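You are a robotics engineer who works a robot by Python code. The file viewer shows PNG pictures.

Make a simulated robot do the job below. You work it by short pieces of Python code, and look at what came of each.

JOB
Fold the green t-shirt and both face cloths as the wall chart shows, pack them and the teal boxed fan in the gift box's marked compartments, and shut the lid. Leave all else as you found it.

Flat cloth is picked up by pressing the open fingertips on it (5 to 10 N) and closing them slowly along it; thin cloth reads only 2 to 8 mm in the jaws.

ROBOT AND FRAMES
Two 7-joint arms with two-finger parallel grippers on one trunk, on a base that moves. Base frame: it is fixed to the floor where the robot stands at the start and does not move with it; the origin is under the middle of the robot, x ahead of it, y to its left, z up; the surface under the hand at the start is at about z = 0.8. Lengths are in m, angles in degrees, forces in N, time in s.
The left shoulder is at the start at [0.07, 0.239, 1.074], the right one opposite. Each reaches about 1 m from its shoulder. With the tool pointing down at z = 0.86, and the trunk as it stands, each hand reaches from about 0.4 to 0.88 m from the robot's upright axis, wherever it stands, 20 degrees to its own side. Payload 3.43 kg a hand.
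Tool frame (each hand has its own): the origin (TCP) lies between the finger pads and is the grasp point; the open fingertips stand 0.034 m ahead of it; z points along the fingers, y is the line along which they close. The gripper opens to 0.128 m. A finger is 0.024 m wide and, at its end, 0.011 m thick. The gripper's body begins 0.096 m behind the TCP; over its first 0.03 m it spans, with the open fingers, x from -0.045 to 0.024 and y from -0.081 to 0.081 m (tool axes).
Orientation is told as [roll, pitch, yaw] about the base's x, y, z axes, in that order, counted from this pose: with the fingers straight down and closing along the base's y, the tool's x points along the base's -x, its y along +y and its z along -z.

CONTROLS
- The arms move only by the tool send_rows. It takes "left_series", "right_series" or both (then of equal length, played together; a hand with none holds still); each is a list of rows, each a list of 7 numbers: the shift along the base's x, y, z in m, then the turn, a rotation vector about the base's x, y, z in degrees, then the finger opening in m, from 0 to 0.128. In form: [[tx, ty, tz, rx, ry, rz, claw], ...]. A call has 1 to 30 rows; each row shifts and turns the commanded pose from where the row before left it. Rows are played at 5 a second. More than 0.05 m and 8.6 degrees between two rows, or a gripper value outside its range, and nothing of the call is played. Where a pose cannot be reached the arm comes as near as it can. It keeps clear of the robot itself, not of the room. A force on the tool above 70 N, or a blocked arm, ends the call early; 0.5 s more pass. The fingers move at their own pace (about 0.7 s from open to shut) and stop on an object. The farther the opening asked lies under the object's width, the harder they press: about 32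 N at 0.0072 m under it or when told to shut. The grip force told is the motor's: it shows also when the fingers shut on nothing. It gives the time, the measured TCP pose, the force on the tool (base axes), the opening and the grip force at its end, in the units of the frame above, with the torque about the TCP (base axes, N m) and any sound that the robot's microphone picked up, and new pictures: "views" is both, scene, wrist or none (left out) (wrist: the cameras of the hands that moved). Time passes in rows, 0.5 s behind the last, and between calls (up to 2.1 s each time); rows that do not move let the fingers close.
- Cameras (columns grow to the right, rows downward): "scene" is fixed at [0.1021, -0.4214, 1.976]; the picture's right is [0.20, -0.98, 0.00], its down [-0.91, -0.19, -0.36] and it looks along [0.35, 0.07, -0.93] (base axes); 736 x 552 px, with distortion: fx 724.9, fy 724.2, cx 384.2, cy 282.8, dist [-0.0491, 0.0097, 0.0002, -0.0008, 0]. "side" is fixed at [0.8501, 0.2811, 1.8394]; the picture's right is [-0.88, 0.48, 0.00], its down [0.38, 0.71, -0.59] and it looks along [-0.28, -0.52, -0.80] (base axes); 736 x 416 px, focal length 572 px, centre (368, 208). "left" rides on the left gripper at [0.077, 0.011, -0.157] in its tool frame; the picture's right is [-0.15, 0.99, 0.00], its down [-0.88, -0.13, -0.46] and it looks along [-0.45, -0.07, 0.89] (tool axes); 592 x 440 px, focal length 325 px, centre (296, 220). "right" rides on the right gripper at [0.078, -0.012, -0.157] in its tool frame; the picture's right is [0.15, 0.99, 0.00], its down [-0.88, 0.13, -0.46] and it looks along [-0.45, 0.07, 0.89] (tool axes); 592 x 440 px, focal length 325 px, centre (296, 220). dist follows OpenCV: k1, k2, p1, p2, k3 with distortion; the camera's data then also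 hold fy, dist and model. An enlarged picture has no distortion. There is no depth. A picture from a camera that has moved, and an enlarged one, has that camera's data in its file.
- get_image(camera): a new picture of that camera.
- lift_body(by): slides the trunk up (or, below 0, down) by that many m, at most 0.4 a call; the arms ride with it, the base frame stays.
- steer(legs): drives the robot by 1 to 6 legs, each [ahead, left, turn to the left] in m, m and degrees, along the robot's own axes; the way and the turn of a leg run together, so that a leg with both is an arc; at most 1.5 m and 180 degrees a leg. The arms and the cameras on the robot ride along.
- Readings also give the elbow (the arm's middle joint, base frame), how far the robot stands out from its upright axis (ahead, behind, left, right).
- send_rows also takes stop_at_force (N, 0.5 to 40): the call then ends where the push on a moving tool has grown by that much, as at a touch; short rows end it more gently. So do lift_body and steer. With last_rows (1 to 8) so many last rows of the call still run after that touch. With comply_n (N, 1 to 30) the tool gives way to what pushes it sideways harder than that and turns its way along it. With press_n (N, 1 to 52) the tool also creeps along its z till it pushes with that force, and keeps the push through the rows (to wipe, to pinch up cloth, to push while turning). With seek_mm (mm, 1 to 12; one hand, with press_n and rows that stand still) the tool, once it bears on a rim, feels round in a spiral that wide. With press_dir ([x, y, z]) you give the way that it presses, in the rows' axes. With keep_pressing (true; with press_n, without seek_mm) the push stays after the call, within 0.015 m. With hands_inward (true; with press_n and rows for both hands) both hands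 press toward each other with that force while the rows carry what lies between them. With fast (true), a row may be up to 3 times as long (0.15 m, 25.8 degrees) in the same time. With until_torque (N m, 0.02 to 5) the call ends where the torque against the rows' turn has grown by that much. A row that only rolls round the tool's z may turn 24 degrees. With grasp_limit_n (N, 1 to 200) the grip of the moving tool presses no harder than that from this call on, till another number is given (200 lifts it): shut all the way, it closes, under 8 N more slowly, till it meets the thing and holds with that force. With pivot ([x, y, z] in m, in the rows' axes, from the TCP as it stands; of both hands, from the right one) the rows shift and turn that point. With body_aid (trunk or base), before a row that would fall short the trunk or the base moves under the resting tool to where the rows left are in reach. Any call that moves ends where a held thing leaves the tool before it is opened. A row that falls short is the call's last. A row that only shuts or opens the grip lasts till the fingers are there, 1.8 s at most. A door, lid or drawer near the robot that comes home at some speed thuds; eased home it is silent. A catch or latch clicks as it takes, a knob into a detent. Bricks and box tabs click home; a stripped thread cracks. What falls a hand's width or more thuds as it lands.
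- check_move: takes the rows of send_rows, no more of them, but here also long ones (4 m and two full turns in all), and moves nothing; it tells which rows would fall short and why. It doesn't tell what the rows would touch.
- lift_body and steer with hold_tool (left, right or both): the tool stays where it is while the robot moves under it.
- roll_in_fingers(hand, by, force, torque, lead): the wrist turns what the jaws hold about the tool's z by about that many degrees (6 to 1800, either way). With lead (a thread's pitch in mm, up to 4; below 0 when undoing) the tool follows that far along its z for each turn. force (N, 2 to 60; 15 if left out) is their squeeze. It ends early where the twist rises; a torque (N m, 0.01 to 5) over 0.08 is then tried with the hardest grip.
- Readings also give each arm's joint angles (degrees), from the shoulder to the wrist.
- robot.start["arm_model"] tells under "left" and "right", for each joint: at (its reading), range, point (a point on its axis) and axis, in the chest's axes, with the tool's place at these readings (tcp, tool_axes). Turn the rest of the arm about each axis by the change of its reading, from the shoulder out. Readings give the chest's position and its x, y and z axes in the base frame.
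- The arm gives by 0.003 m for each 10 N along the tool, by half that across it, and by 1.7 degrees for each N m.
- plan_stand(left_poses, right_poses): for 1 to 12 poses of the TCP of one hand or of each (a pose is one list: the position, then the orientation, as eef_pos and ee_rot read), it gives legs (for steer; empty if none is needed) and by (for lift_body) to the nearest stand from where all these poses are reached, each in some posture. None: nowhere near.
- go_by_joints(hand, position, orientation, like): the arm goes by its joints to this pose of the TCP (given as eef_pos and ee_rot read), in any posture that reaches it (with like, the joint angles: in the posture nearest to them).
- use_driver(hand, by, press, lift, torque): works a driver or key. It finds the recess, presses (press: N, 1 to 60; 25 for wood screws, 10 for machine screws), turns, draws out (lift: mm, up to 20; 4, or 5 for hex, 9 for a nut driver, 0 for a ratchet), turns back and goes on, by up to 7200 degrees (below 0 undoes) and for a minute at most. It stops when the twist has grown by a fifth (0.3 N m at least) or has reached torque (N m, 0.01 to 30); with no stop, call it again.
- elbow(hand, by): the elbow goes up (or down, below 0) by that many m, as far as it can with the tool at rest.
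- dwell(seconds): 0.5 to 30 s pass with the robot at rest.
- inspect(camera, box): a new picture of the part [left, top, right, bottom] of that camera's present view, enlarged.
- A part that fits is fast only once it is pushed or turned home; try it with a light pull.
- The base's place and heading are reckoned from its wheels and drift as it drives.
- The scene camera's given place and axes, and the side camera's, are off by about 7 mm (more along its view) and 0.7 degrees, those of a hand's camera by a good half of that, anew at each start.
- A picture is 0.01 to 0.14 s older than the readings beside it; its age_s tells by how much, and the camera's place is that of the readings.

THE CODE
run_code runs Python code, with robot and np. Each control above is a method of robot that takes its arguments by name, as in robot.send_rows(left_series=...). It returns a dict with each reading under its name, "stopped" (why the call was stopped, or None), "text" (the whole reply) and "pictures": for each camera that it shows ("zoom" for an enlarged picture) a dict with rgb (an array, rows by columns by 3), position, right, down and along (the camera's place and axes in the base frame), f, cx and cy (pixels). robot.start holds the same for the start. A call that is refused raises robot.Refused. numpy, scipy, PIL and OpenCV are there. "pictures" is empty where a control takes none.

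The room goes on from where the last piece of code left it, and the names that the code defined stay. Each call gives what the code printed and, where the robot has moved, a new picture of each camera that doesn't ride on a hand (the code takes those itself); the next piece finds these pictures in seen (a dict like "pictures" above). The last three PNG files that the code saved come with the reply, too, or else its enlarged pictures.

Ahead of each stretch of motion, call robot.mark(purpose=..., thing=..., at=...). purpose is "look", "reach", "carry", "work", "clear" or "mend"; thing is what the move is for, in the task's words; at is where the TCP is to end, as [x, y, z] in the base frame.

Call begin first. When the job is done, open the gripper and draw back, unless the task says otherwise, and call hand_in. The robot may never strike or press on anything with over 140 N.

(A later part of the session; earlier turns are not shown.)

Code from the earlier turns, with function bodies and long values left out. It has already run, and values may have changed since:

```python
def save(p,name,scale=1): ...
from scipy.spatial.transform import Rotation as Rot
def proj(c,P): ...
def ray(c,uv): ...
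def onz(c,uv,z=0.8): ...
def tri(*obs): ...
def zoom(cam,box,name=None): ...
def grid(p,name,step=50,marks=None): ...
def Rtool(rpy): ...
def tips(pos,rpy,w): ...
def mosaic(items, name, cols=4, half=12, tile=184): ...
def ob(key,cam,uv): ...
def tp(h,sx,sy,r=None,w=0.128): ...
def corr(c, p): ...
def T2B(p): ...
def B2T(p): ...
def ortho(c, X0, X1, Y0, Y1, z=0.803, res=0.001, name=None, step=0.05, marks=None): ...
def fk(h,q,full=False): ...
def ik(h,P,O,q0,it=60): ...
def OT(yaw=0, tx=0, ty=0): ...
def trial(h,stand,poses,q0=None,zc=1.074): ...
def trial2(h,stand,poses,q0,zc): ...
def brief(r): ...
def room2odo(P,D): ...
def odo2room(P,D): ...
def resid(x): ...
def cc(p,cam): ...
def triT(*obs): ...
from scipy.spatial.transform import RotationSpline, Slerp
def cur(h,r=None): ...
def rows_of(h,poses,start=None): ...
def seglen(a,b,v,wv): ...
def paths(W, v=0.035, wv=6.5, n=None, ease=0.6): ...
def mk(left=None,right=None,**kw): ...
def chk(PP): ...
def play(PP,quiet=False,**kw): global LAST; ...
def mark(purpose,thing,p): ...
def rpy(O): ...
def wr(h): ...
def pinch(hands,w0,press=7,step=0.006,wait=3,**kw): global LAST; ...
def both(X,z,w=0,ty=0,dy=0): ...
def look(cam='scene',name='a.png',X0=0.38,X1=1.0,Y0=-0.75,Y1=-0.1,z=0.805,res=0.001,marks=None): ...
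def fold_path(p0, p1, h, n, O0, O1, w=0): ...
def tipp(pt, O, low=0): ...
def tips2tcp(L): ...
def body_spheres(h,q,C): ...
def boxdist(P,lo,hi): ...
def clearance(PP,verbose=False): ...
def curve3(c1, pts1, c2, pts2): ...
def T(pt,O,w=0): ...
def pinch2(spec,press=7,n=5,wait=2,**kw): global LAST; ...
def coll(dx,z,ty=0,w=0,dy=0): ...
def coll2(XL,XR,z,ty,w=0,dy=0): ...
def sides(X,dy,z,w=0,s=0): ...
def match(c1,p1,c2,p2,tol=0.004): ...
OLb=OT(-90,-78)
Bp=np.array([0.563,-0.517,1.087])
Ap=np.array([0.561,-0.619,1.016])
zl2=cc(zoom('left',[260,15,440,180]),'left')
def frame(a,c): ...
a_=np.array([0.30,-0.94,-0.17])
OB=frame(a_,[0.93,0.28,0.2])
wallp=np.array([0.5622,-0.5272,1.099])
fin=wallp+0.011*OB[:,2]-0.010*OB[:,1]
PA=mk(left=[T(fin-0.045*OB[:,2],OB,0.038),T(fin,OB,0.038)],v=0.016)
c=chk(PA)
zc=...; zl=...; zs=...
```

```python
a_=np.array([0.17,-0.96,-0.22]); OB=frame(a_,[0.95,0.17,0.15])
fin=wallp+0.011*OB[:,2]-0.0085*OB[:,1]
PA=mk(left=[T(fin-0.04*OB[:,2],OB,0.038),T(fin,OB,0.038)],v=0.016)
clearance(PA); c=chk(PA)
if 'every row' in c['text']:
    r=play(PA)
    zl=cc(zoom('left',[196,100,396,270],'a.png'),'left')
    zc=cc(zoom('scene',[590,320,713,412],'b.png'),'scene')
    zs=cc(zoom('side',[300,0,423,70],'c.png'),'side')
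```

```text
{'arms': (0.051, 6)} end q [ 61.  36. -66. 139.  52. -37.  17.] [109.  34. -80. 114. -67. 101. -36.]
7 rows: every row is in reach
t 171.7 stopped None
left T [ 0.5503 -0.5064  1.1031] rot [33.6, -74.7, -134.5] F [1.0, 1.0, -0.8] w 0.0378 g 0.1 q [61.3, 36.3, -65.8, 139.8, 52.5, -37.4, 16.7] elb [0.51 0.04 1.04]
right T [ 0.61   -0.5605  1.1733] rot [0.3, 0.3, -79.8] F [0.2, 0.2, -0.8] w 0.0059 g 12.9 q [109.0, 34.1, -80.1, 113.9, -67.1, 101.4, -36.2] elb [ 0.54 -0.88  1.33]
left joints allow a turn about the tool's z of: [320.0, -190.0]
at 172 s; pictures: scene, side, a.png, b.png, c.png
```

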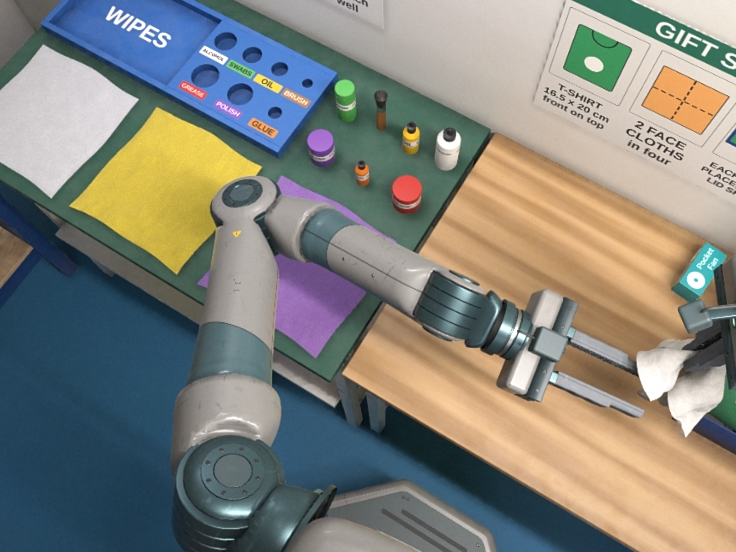

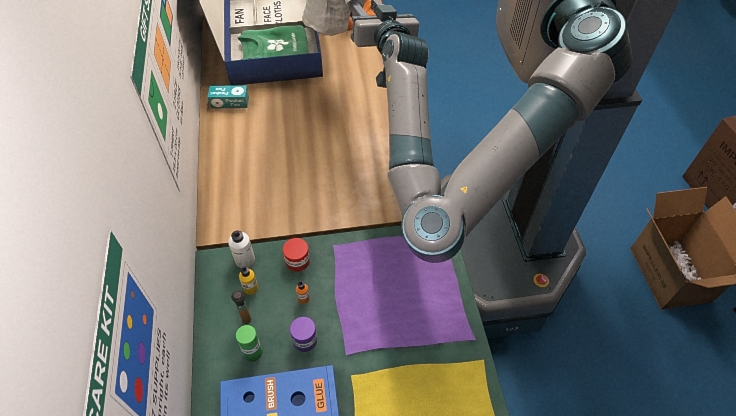

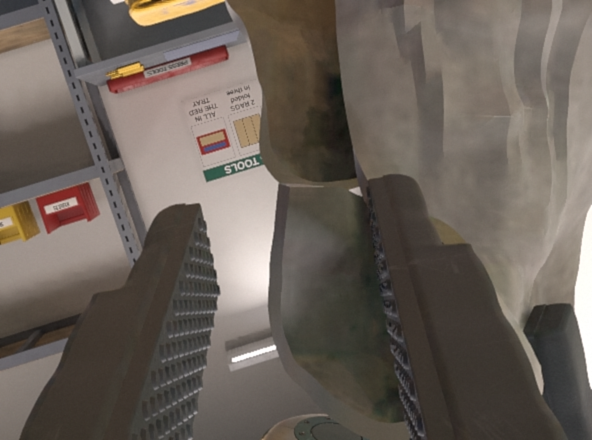

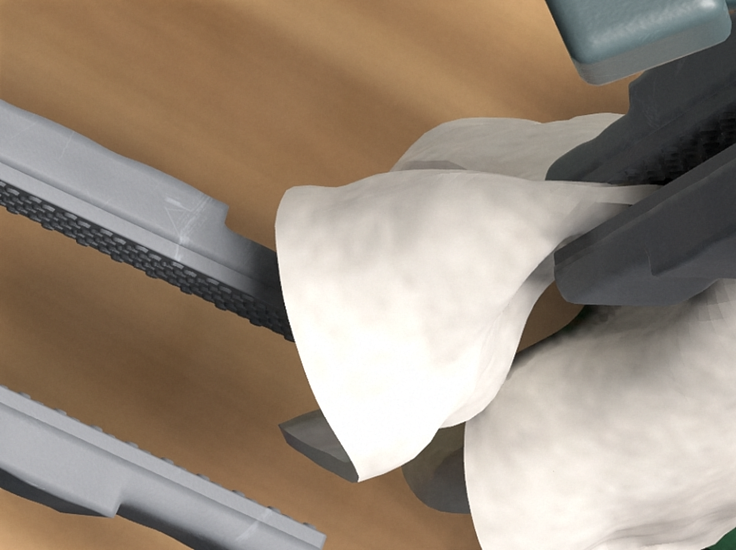

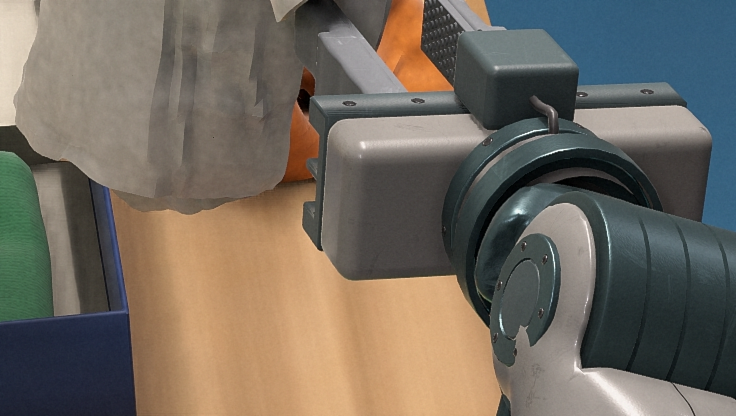

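```python
f2=fin-0.002*OB[:,2]
r=play({'left':[T(fin-0.001*OB[:,2],OB,0.024),T(f2,OB,0.010),T(f2,OB,0),T(f2,OB,0)]},grasp_limit_n=20)
zoom('left',[196,100,396,270],'a.png')
ORw=OT(-90,65); OLh=OT(-90,-15)
if 0.0012<r['left_width']<0.006:
    p,o,_=cur('right'); pl_,ol_,_=cur('left')
    P0={'right':[(p,o,0.04),(p+[0,-0.005,0.004],o,0.06)],'left':[(pl_,ol_,0),(pl_,ol_,0)]}
    P1=paths({'right':[P0['right'][-1],(p+[0.005,-0.05,0.01],OT(-65,12),0.07),T([0.62,-0.62,1.07],OT(-80,45),0.07),T([0.62,-0.60,1.00],ORw,0.07)],
              'left':[P0['left'][-1],T([0.575,-0.50,1.125],OT(-85,-65),0),T([0.605,-0.43,1.175],OT(-90,-38),0),T([0.62,-0.40,1.20],OLh,0)]},v=0.03)
    PA={h:P0[h]+P1[h] for h in P0}
    clearance(PA); c=chk(PA)
```

```text
t 173.7 stopped None
left T [ 0.5501 -0.5044  1.1027] rot [32.9, -74.8, -133.5] F [1.9, 1.1, -0.3] w 0.0026 g 32.1 q [61.1, 36.5, -65.5, 140.1, 52.3, -37.6, 17.1] elb [0.51 0.04 1.04]
right T [ 0.6099 -0.5604  1.1732] rot [0.3, 0.3, -79.8] F [0.0, 0.5, -0.8] w 0.0062 g 13.3 q [109.0, 34.1, -80.1, 113.9, -67.1, 101.4, -36.2] elb [ 0.54 -0.88  1.33]
left joints allow a turn about the tool's z of: [320.0, -190.0]
{'arms': (0.051, 0)} end q [111.  28. -77. 105. 117. -91.  -7.] [ 64.  69. -72. 115. -43.  49. -70.]
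16 rows: every row is in reach
at 174 s; pictures: scene, side, a.png
```

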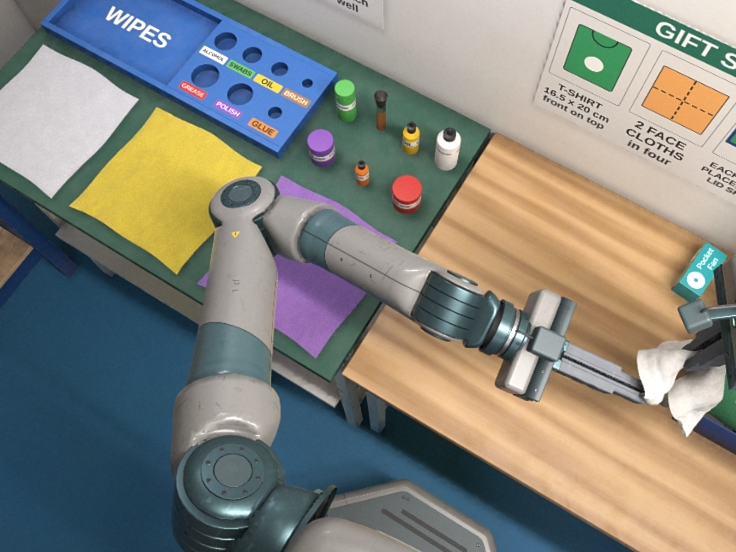

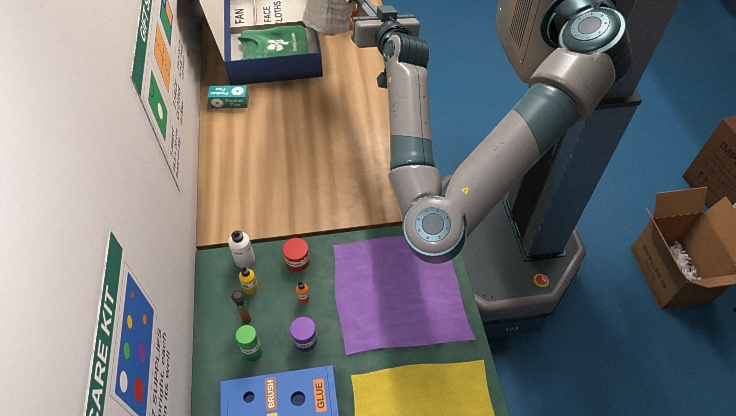

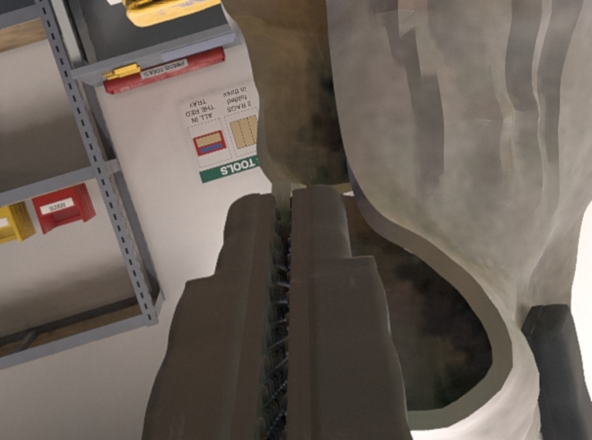

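```python
mark('work','white face cloth',PA['left'][-1][0])
r=play(PA)
save(wr('right'),'a.png'); save(wr('left'),'b.png')
```

```text
t 178.5 stopped None
left T [ 0.6199 -0.3921  1.2325] rot [0.1, -14.9, -110.0] F [0.1, 0.6, -1.4] w 0.0026 g 19.6 q [110.8, 28.1, -75.6, 105.6, 116.7, -92.3, -6.4] elb [ 0.55 -0.02  1.35]
right T [ 0.6205 -0.6308  1.014 ] rot [-1.2, 64.6, -110.8] F [0.0, 0.8, 0.1] w 0.0711 g 0.0 q [65.3, 69.0, -73.0, 115.4, -43.2, 49.0, -68.3] elb [ 0.36 -1.06  1.13]
left joints allow a turn about the tool's z of: [170.0, -220.0]
right joints allow a turn about the tool's z of: [280.0, -110.0]
at 179 s; pictures: scene, side, a.png, b.png
```

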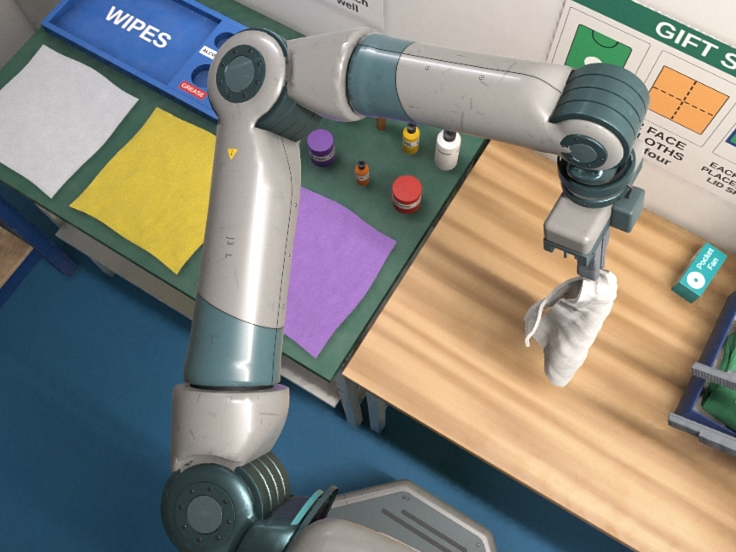

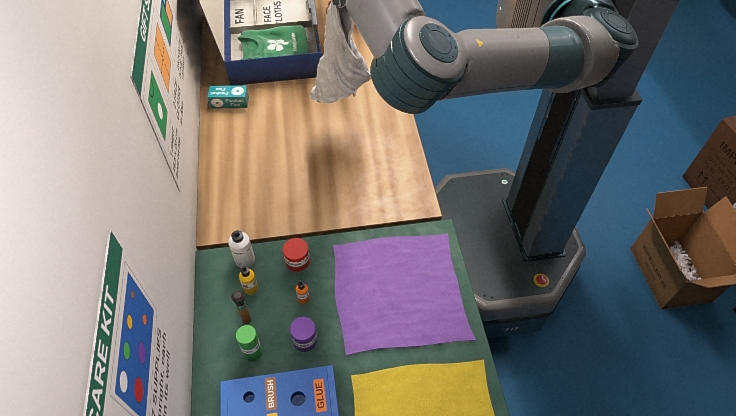

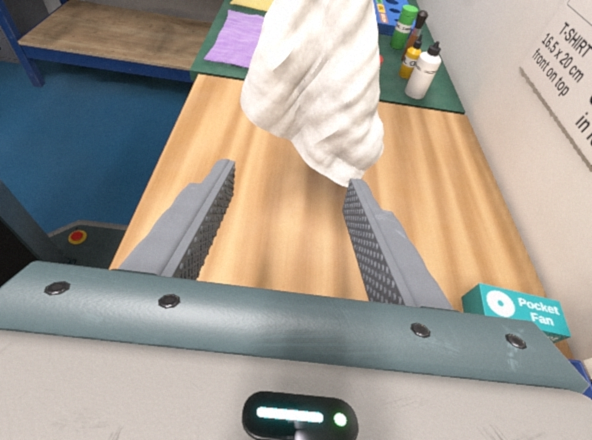

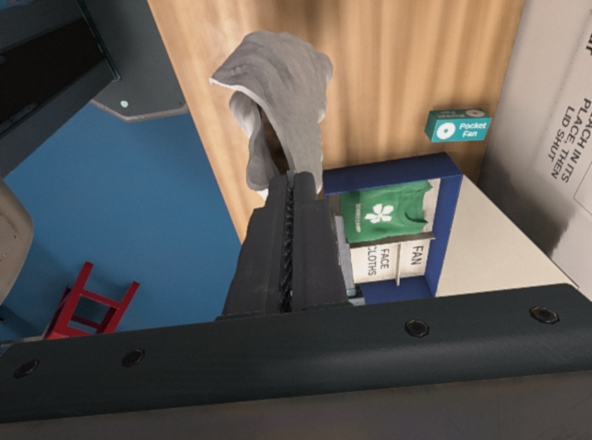

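```python
zl=cc(zoom('left',[170,20,390,210],'a.png'),'left')
zc=cc(zoom('scene',[500,255,650,395],'b.png'),'scene')
zs=cc(zoom('side',[260,0,450,110],'c.png'),'side')
prc=wr('right')
```

```text
at 183 s; pictures: a.png, b.png, c.png
```

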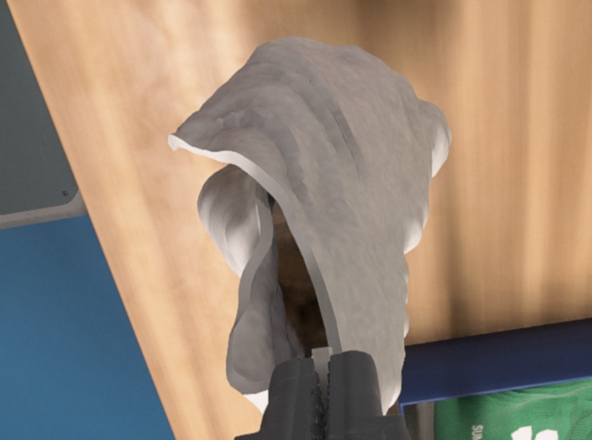

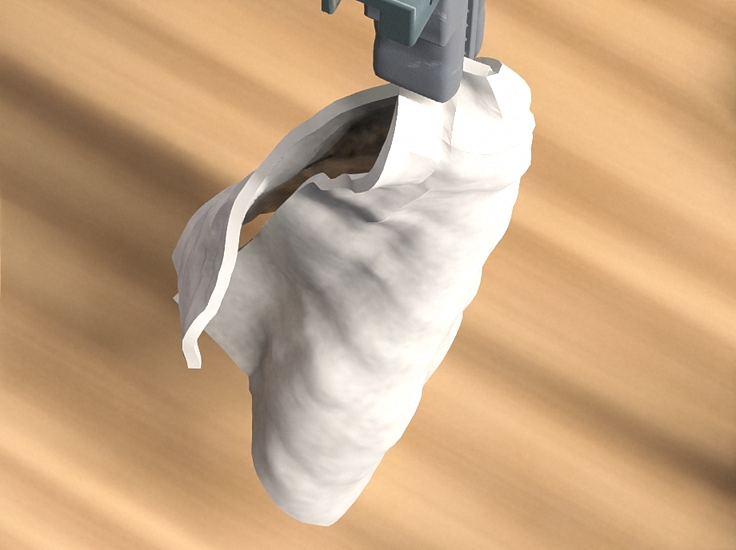

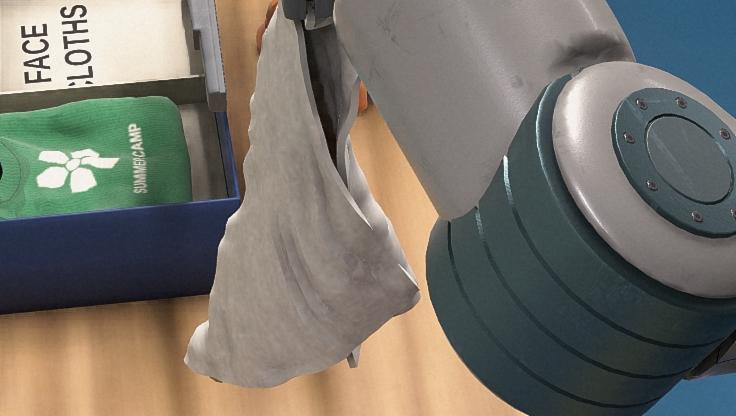

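```python
zr=cc(zoom('right',[190,0,450,195],'a.png'),'right')
zl1=cc(zoom('left',[170,20,390,210],'b.png'),'left')
```

```text
at 184 s; pictures: a.png, b.png
```

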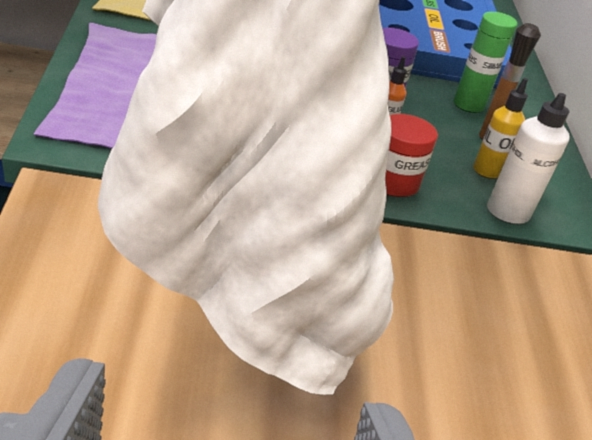

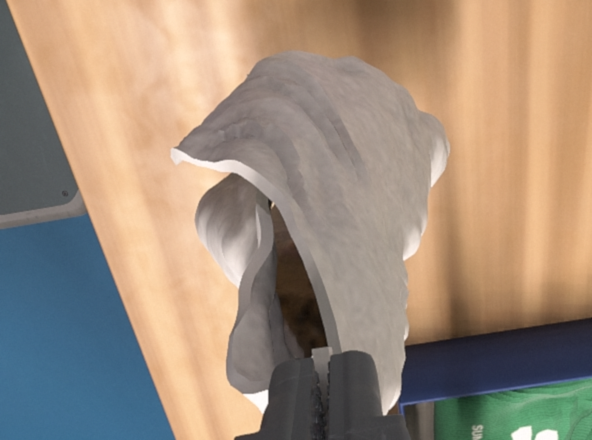

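```python
LAST=robot.dwell(seconds=4)
zl=cc(zoom('left',[190,25,350,145],'a.png'),'left')
zc=cc(zoom('scene',[500,270,623,362],'b.png'),'scene')
zs=cc(zoom('side',[290,35,413,105],'c.png'),'side')
```

```text
at 190 s; pictures: scene, side, a.png, b.png, c.png
```

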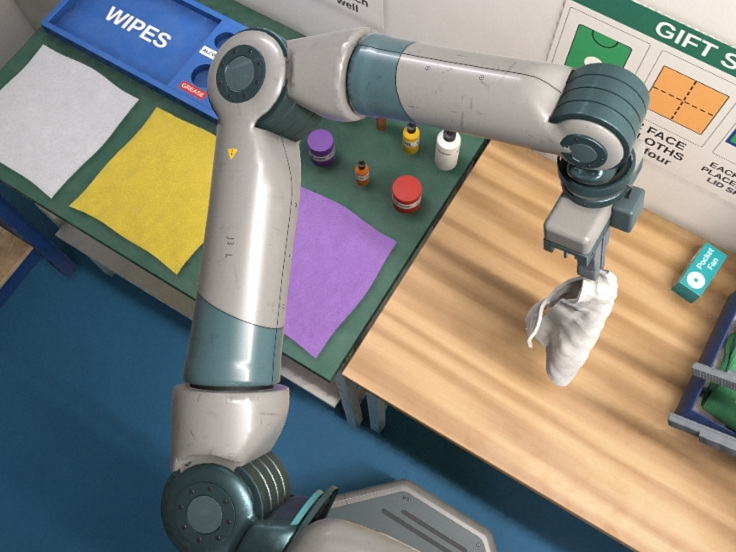

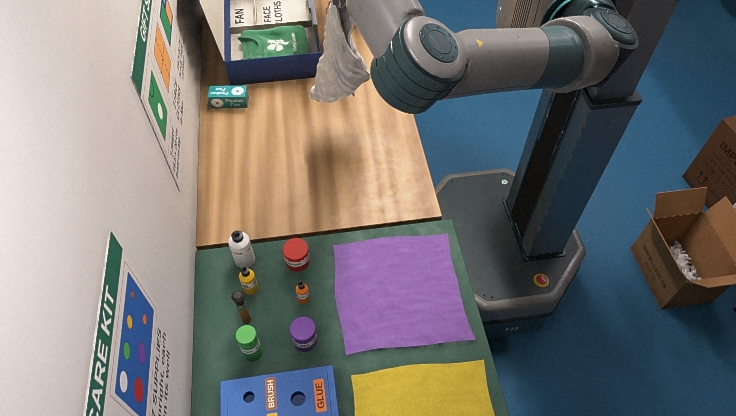

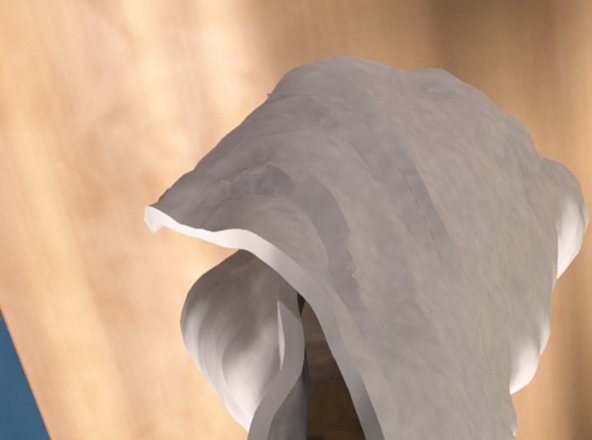

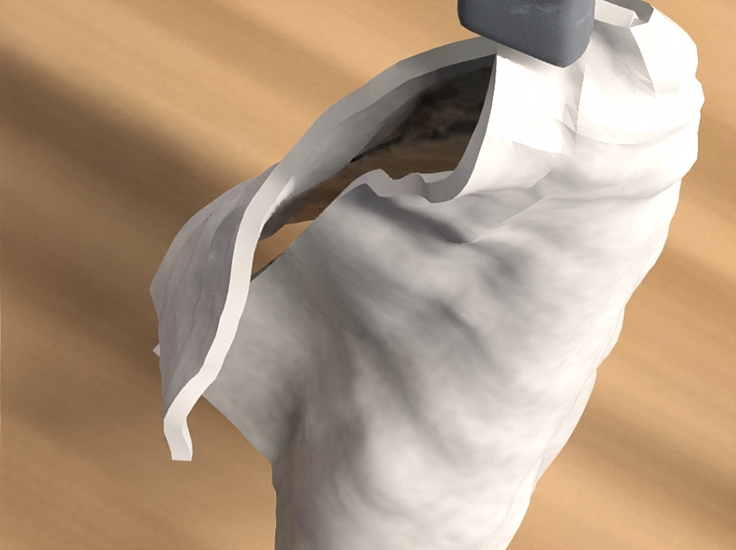

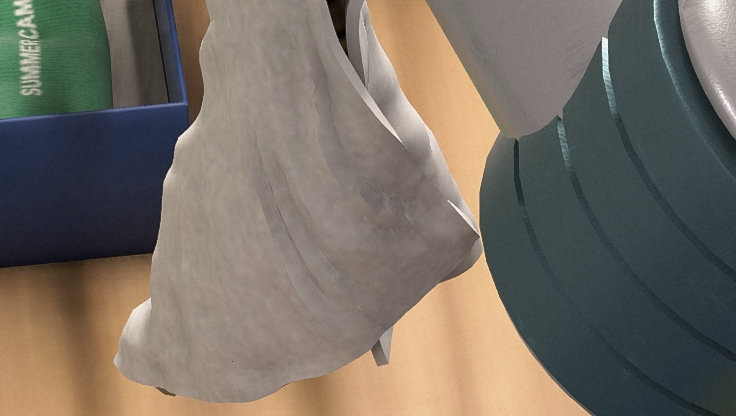

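```python
print('A',triT((zl,(150,218)),(zc,(182,460)),(zs,(477,236))))
print('D',triT((zl,(268,94)),(zc,(154,350)),(zs,(383,364))))
print('top edge'); curve3(zc,[(176,420),(208,375),(232,320),(245,240),(285,170),(340,110)],zs,[(477,236),(448,200),(405,145),(370,105),(340,45),(325,0)])
print('top edge L'); curve3(zc,[(176,420),(208,375),(232,320),(245,240),(285,170),(340,110)],zl,[(150,218),(165,220),(215,238),(250,238),(320,295),(350,365),(378,440)])
print('low edge'); curve3(zs,[(460,262),(430,290),(400,318),(365,355),(300,381),(250,402),(170,393),(115,360)],zl,[(150,210),(190,170),(230,132),(270,95),(290,70),(340,56),(440,70),(510,115),(545,157),(590,210)])
```

```text
A (array([ 0.5616, -0.3903,  1.018 ]), [0.0008, 0.0006, 0.001])
D (array([ 0.5976, -0.3738,  0.9759]), [0.0003, 0.0005, 0.0004])
top edge
(176, 420) [ 0.5656 -0.3848  1.03  ] [0.0, 0.0]
(208, 375) [ 0.574  -0.3857  1.0435] [0.0001, 0.0001]
(232, 320) [ 0.5825 -0.3839  1.0595] [0.0, 0.0]
(245, 240) [ 0.5926 -0.3774  1.0802] [0.0, 0.0]
(285, 170) [ 0.6032 -0.377   1.1007] [0.0, 0.0]
(340, 110) [ 0.6113 -0.3803  1.1244] [0.0, 0.0]
top edge L
(176, 420) [ 0.5651 -0.385   1.032 ] [0.0003, 0.0003]
(208, 375) [ 0.5749 -0.3857  1.0413] [0.0001, 0.0001]
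(232, 320) [ 0.5836 -0.384   1.0566] [0.0, 0.0]
(245, 240) [ 0.5926 -0.3773  1.0802] [0.0, 0.0]
(285, 170) [ 0.6039 -0.3771  1.0991] [0.0, 0.0]
(340, 110) [ 0.6138 -0.3804  1.1188] [0.0001, 0.0001]
low edge
(460, 262) [ 0.5673 -0.3864  1.0101] [0.0001, 0.0001]
(430, 290) [ 0.5791 -0.3804  1.0036] [0.0001, 0.0001]
(400, 318) [ 0.5911 -0.3746  0.9968] [0.0001, 0.0001]
(365, 355) [ 0.6053 -0.3668  0.9878] [0.0, 0.0]
(300, 381) [ 0.6293 -0.3704  0.975 ] [0.0001, 0.0001]
(250, 402) [ 0.6477 -0.3796  0.9585] [0.0002, 0.0002]
(170, 393) [ 0.676  -0.4086  0.94  ] [0.0, 0.0]
(115, 360) [ 0.6953 -0.4362  0.9342] [0.0001, 0.0001]
at 190 s; pictures: none, as the robot has not moved
```

```python
def Rz(a): return Rot.from_euler('z',a,degrees=True).as_matrix()
ax0=np.array([0.62,-0.40,1.20]); ax1=np.array([0.64,-0.37,1.20]); rot=62
A1=ax1+Rz(rot)@(np.array([0.5616,-0.3903,1.018])-ax0); print(A1)
nrm=Rz(rot)@np.array([-0.356,0.92,0.0]); a_=np.array([nrm[1],-nrm[0],0]); a_/=np.linalg.norm(a_); a_[2]=-0.25
OA=frame(a_,-nrm); print(OA,ORw)
PA=mk(left=[T(ax1,Rz(rot)@OLh)],right=[T(A1-0.065*OA[:,2],OA,0.05)],v=0.02,wv=4.5)
clearance(PA); c=chk(PA)
if 'every row' in c['text']:
    mark('reach','white face cloth',T(A1+0.02*OA[:,2],OA)[0])
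    r=play(PA,quiet=True); LAST=robot.dwell(seconds=2); brief(LAST)
    zr=cc(zoom('right',[170,20,430,215],'a.png'),'right')
    zc=cc(zoom('scene',[510,270,660,400],'b.png'),'scene')
    zl=cc(zoom('left',[170,20,390,210],'c.png'),'left')
```

```text
[ 0.604 -0.417  1.018]
[[ 0.0289  0.9929  0.1156]
 [ 0.2408 -0.1192  0.9632]
 [ 0.9701  0.     -0.2425]] [[-0.      1.      0.    ]
 [ 0.4226  0.      0.9063]
 [ 0.9063  0.     -0.4226]]
{} end q [121.  30. -87. 112. 110. -88.  56.] [ 65.  62. -79. 129. -53.  21. -55.]
16 rows: every row is in reach
t 196.1 stopped None
left T [ 0.6322 -0.3655  1.2329] rot [-0.2, -15.2, -47.8] F [-0.1, 0.2, -0.3] w 0.0026 g 19.5 q [121.4, 29.9, -86.8, 112.1, 109.8, -87.9, 56.2] elb [ 0.51 -0.01  1.41]
right T [ 0.5926 -0.5122  1.0419] rot [1.4, 76.2, -115.4] F [0.2, 0.8, 0.2] w 0.0502 g 0.1 q [66.0, 62.3, -79.3, 129.7, -54.2, 20.4, -53.8] elb [ 0.4  -1.03  1.12]
at 196 s; pictures: scene, side, a.png, b.png, c.png
```

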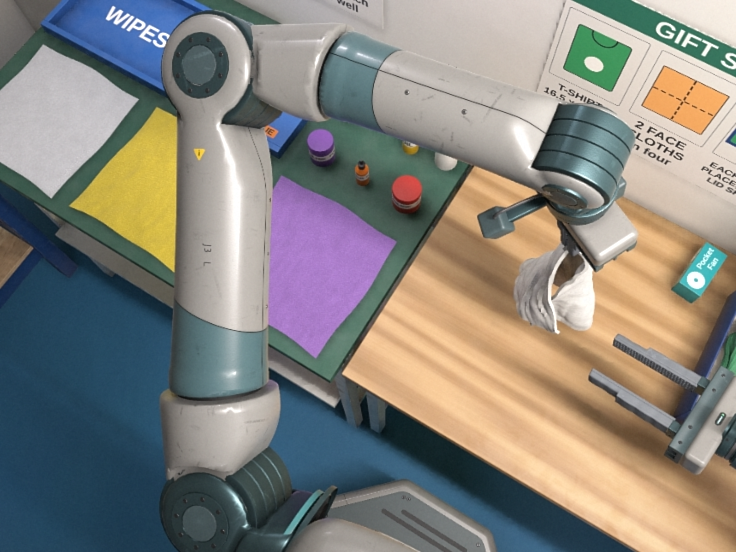

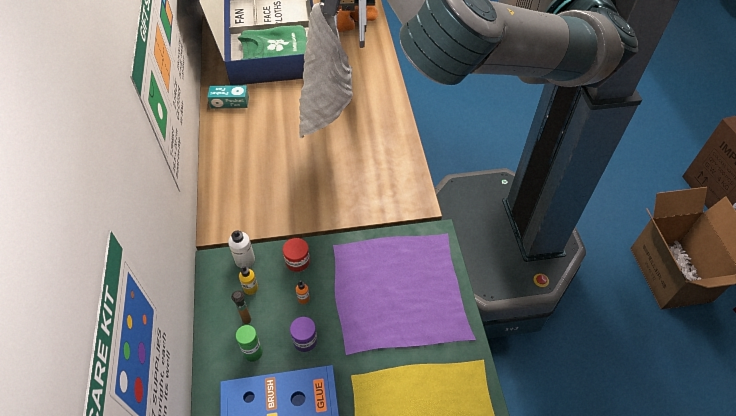

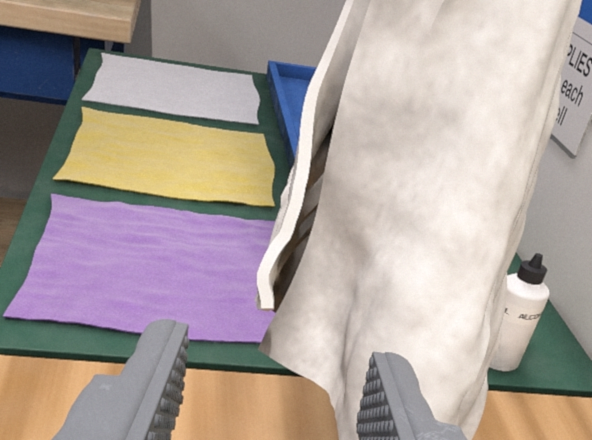

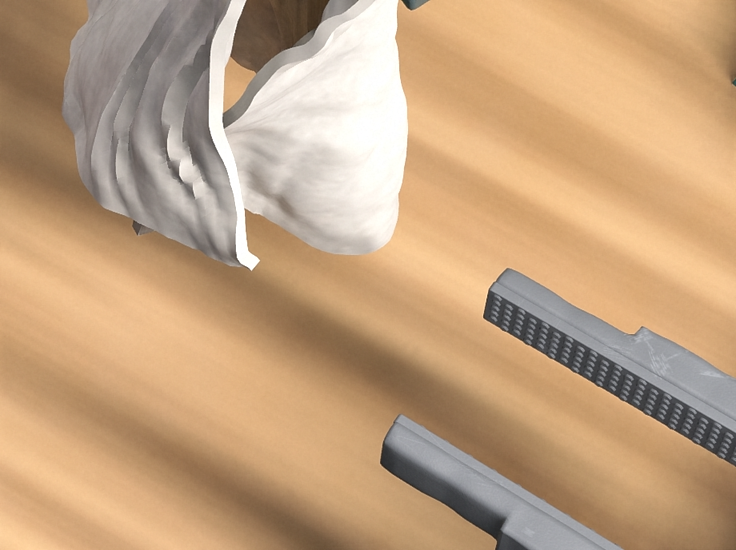

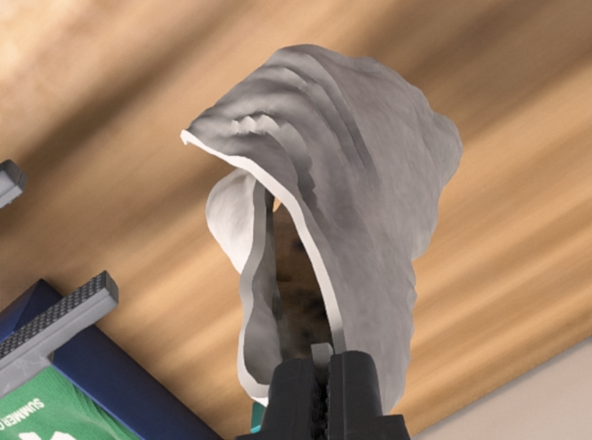

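```python
A2,e=triT((zr,(266,307)),(zc,(255,266)),(zl,(183,138))); print(A2,e)
print('other wall'); curve3(zr,[(330,150),(310,240),(285,300)],zl,[(247,390),(245,320),(258,260),(260,200),(258,180)])
fin=np.array(A2)+0.021*OA[:,2]+np.array([0,0,0.007])-0.006*OA[:,1]
PA=mk(right=[T(fin-0.03*OA[:,2],OA,0.034),T(fin,OA,0.032)],v=0.016)
f2=fin+0.003*OA[:,1]
PA['right']+=[T(fin+0.001*OA[:,1],OA,0.02),T(f2,OA,0.008),T(f2,OA,0),T(f2,OA,0)]
clearance(PA); c=chk(PA)
if 'every row' in c['text'] and max(e)<0.003:
    r=play(PA,grasp_limit_n=20)
    zr=cc(zoom('right',[170,20,430,215],'a.png'),'right')
    zc=cc(zoom('scene',[510,270,660,400],'b.png'),'scene')
    zl=cc(zoom('left',[170,20,390,210],'c.png'),'left')
```

```text
[ 0.6003 -0.4141  1.0175] [0.0005, 0.0007, 0.0006]
other wall
(330, 150) [ 0.6195 -0.3851  1.0664] [0.0014, 0.0014]
(310, 240) [ 0.622  -0.3928  1.0369] [0.0068, 0.0068]
(285, 300) [ 0.6215 -0.3986  1.0158] [0.013, 0.013]
{} end q [121.  30. -87. 112. 110. -88.  56.] [  83.   49. -104.  129.  -73.    3.  -33.]
11 rows: every row is in reach
t 200.6 stopped None
left T [ 0.6322 -0.365   1.2328] rot [-0.2, -15.2, -47.8] F [0.2, 0.0, -0.6] w 0.0026 g 19.9 q [121.5, 29.9, -86.8, 112.2, 109.8, -87.9, 56.3] elb [ 0.51 -0.01  1.41]
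right T [ 0.5965 -0.4263  1.0277] rot [-1.3, 75.8, -117.7] F [0.7, 0.5, 0.3] w 0.0029 g 19.5 q [85.5, 48.9, -105.7, 129.2, -76.3, 1.6, -28.4] elb [ 0.49 -0.97  1.17]
right joints allow a turn about the tool's z of: [360.0, -230.0]
at 201 s; pictures: scene, side, a.png, b.png, c.png
```

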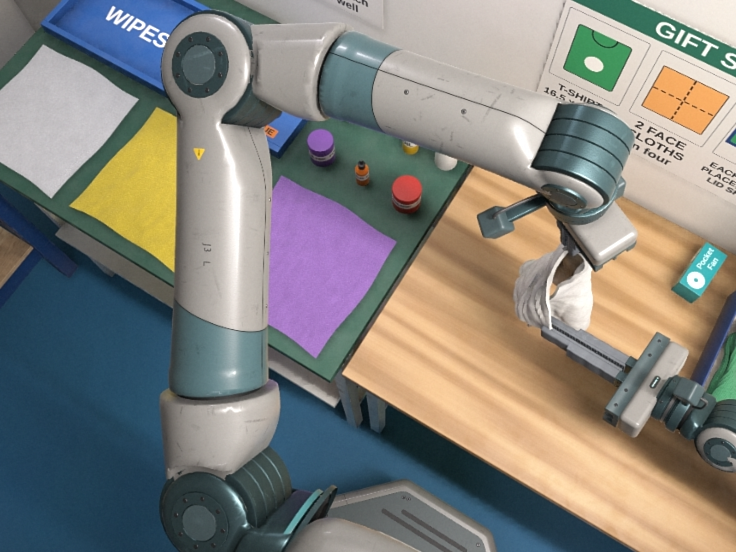

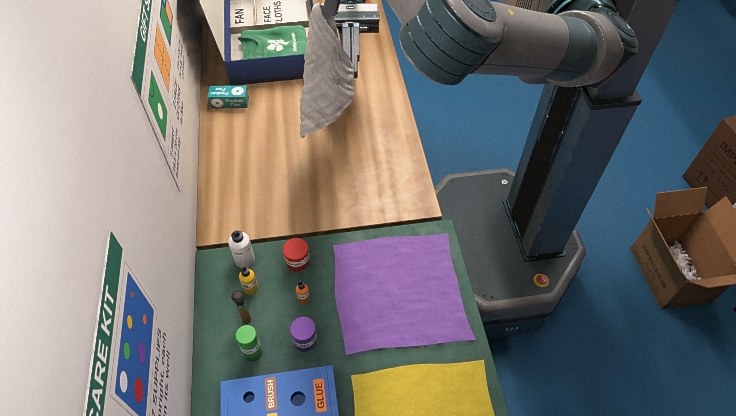

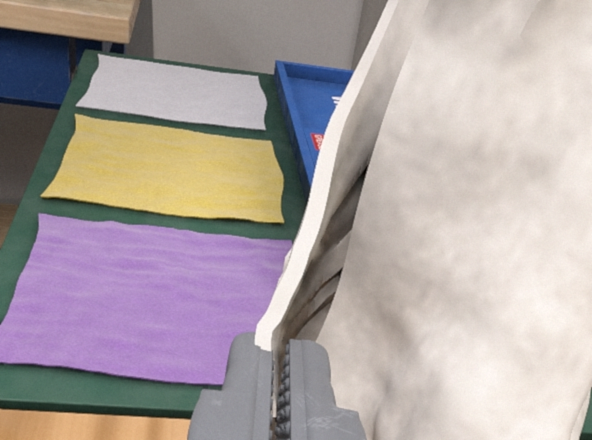

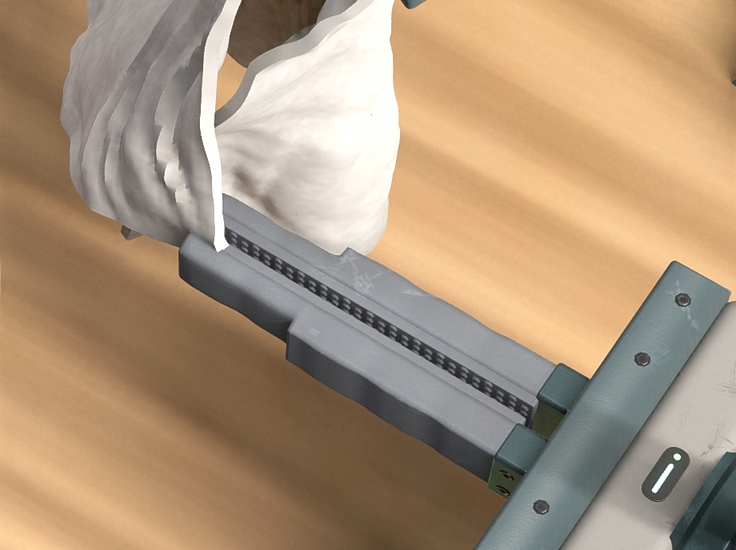

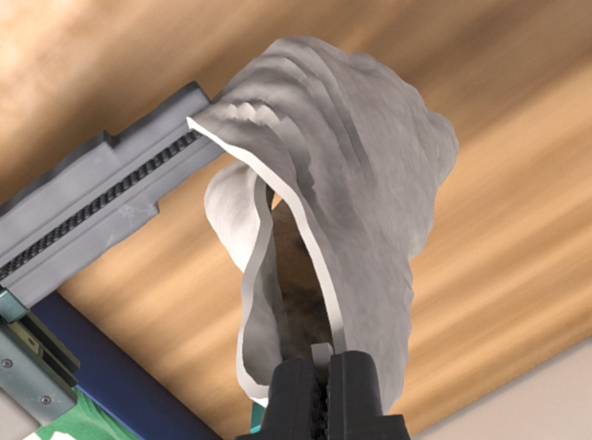

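```python
print('A',triT((zr,(265,345)),(zc,(222,246)),(zl,(190,122))))
def tipof(h,r=None):
    p,o,_=cur(h,r); return p+0.034*o[:,2]
tl,tr=tipof('left'),tipof('right'); print(tl,tr,np.linalg.norm(tl-tr))
OLs=OT(90,-55); ORs=OT(-90,35)
sl=Slerp([0,1],Rot.from_matrix([cur('left')[1],OLs])); sr=Slerp([0,1],Rot.from_matrix([cur('right')[1],ORs]))
m0=(tl+tr)/2; m1=np.array([0.60,-0.42,1.09]); d0=(tl-tr); d0/=np.linalg.norm(d0); d1=np.array([0,1.,0])
L=[];Rr=[]
for s in (0.25,0.5,0.75,1):
    d=d0*(1-s)+d1*s; d/=np.linalg.norm(d); m=m0+(m1-m0)*s; h=0.5*(0.183+0.004*s)
    L.append(T(m+d*h,sl(s).as_matrix())); Rr.append(T(m-d*h,sr(s).as_matrix()))
PA=mk(left=L,right=Rr,v=0.02,wv=7)
clearance(PA); c=chk(PA)
if 'every row' in c['text']:
    mark('work','white face cloth',PA['right'][-1][0])
    r=play(PA)
    zc=cc(zoom('scene',[490,250,700,410],'b.png'),'scene')
    save(wr('right'),'a.png'); save(wr('left'),'c.png')
```

```text
A (array([ 0.5944, -0.4012,  1.0344]), [0.0002, 0.0005, 0.0004])
[ 0.64   -0.3693  1.2   ] [ 0.6002 -0.3935  1.0194] 0.18654200602728344
{} end q [ 104.   62. -101.  124.  132.  -43.  134.] [ 113.   50. -101.  124.  -61.   54.  -23.]
20 rows: every row is in reach
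t 206.3 stopped None
left T [ 0.5995 -0.2988  1.1092] rot [0.1, 54.9, 70.3] F [0.8, 0.6, -0.6] w 0.0026 g 19.7 q [105.2, 62.4, -101.8, 124.7, 132.6, -42.1, 134.2] elb [0.41 0.17 1.26]
right T [ 0.5997 -0.5329  1.118 ] rot [0.4, 34.8, -109.4] F [0.1, 0.8, -0.5] w 0.0029 g 19.7 q [117.2, 49.8, -105.8, 124.6, -60.0, 52.0, -23.4] elb [ 0.46 -0.98  1.33]
left joints allow a turn about the tool's z of: [330.0, -60.0]
right joints allow a turn about the tool's z of: [230.0, -160.0]
at 207 s; pictures: scene, side, b.png, a.png, c.png
```

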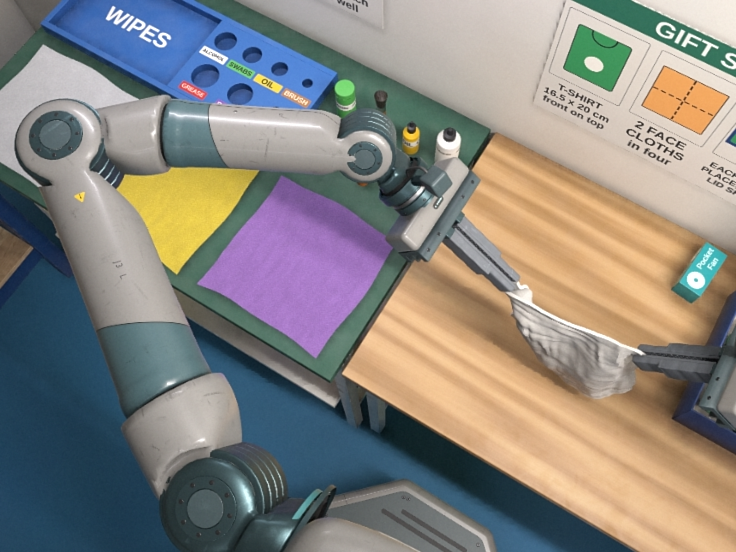

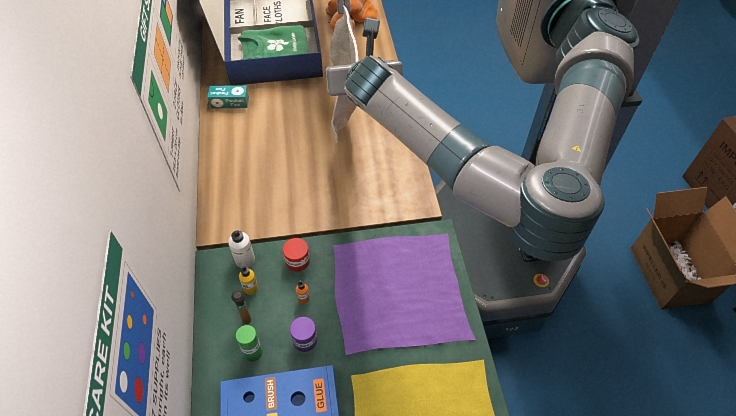

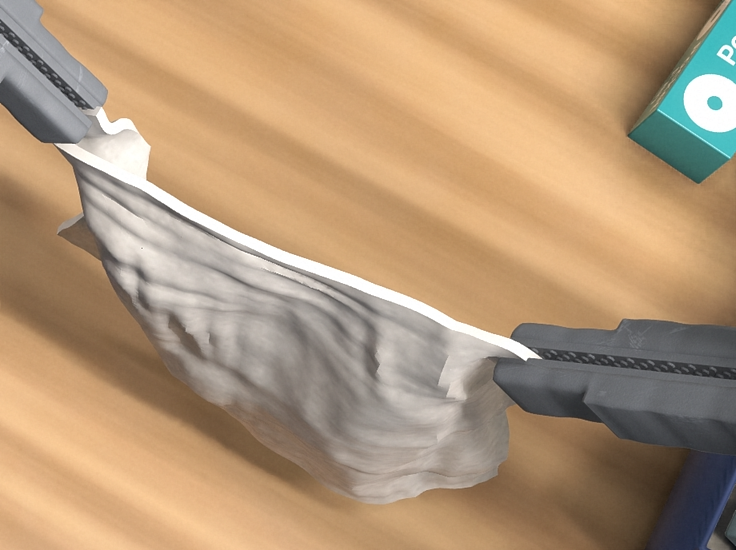

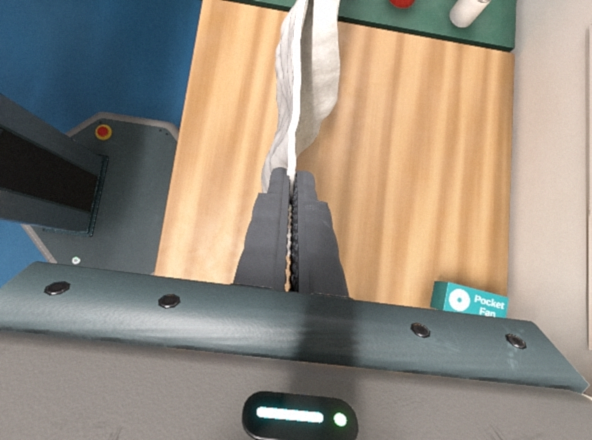

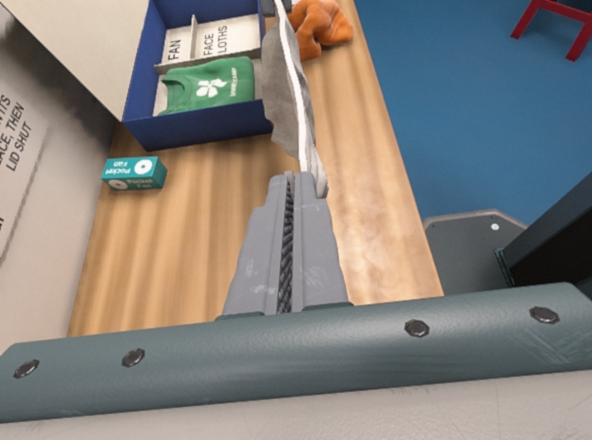

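```python
zl=cc(zoom('left',[230,100,370,220],'a.png'),'left')
zc=cc(zoom('scene',[470,250,593,342],'b.png'),'scene')
zs=cc(zoom('side',[250,0,480,150],'c.png'),'side')
```

```text
at 210 s; pictures: a.png, b.png, c.png
```

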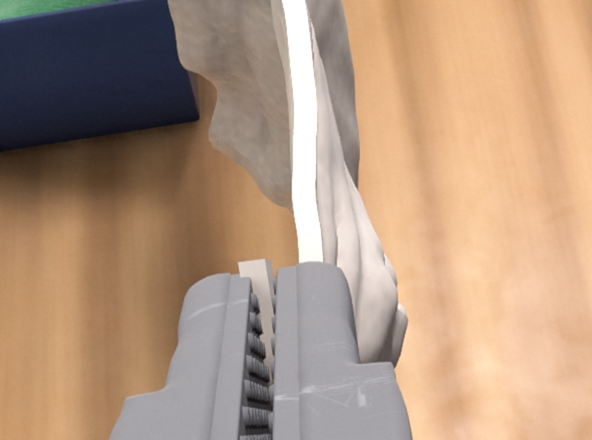

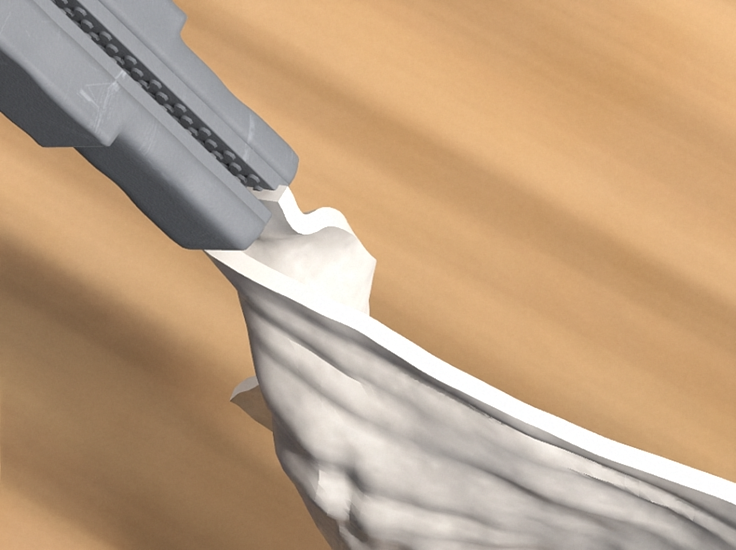

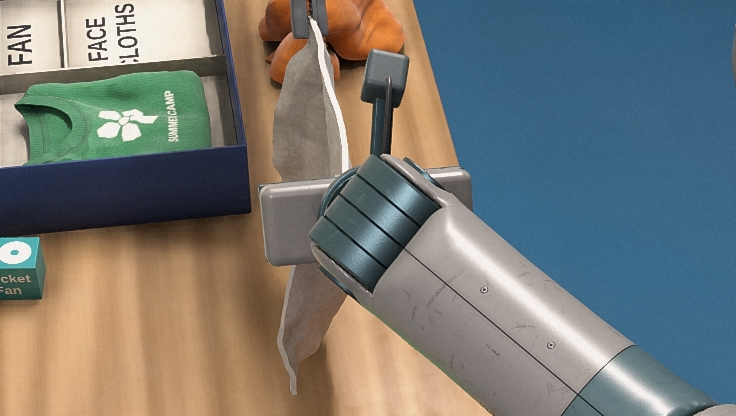

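```python
print('D',triT((zs,(293,393)),(zc,(231,400))))
zl=cc(zoom('left',[220,0,400,200],'a.png'),'left')
zr=cc(zoom('right',[220,0,400,200],'b.png'),'right')
zc=cc(zoom('scene',[490,270,660,410],'c.png'),'scene')
```

```text
D (array([ 0.64  , -0.3427,  0.8694]), [0.0015, 0.0015])
at 210 s; pictures: a.png, b.png, c.png
```

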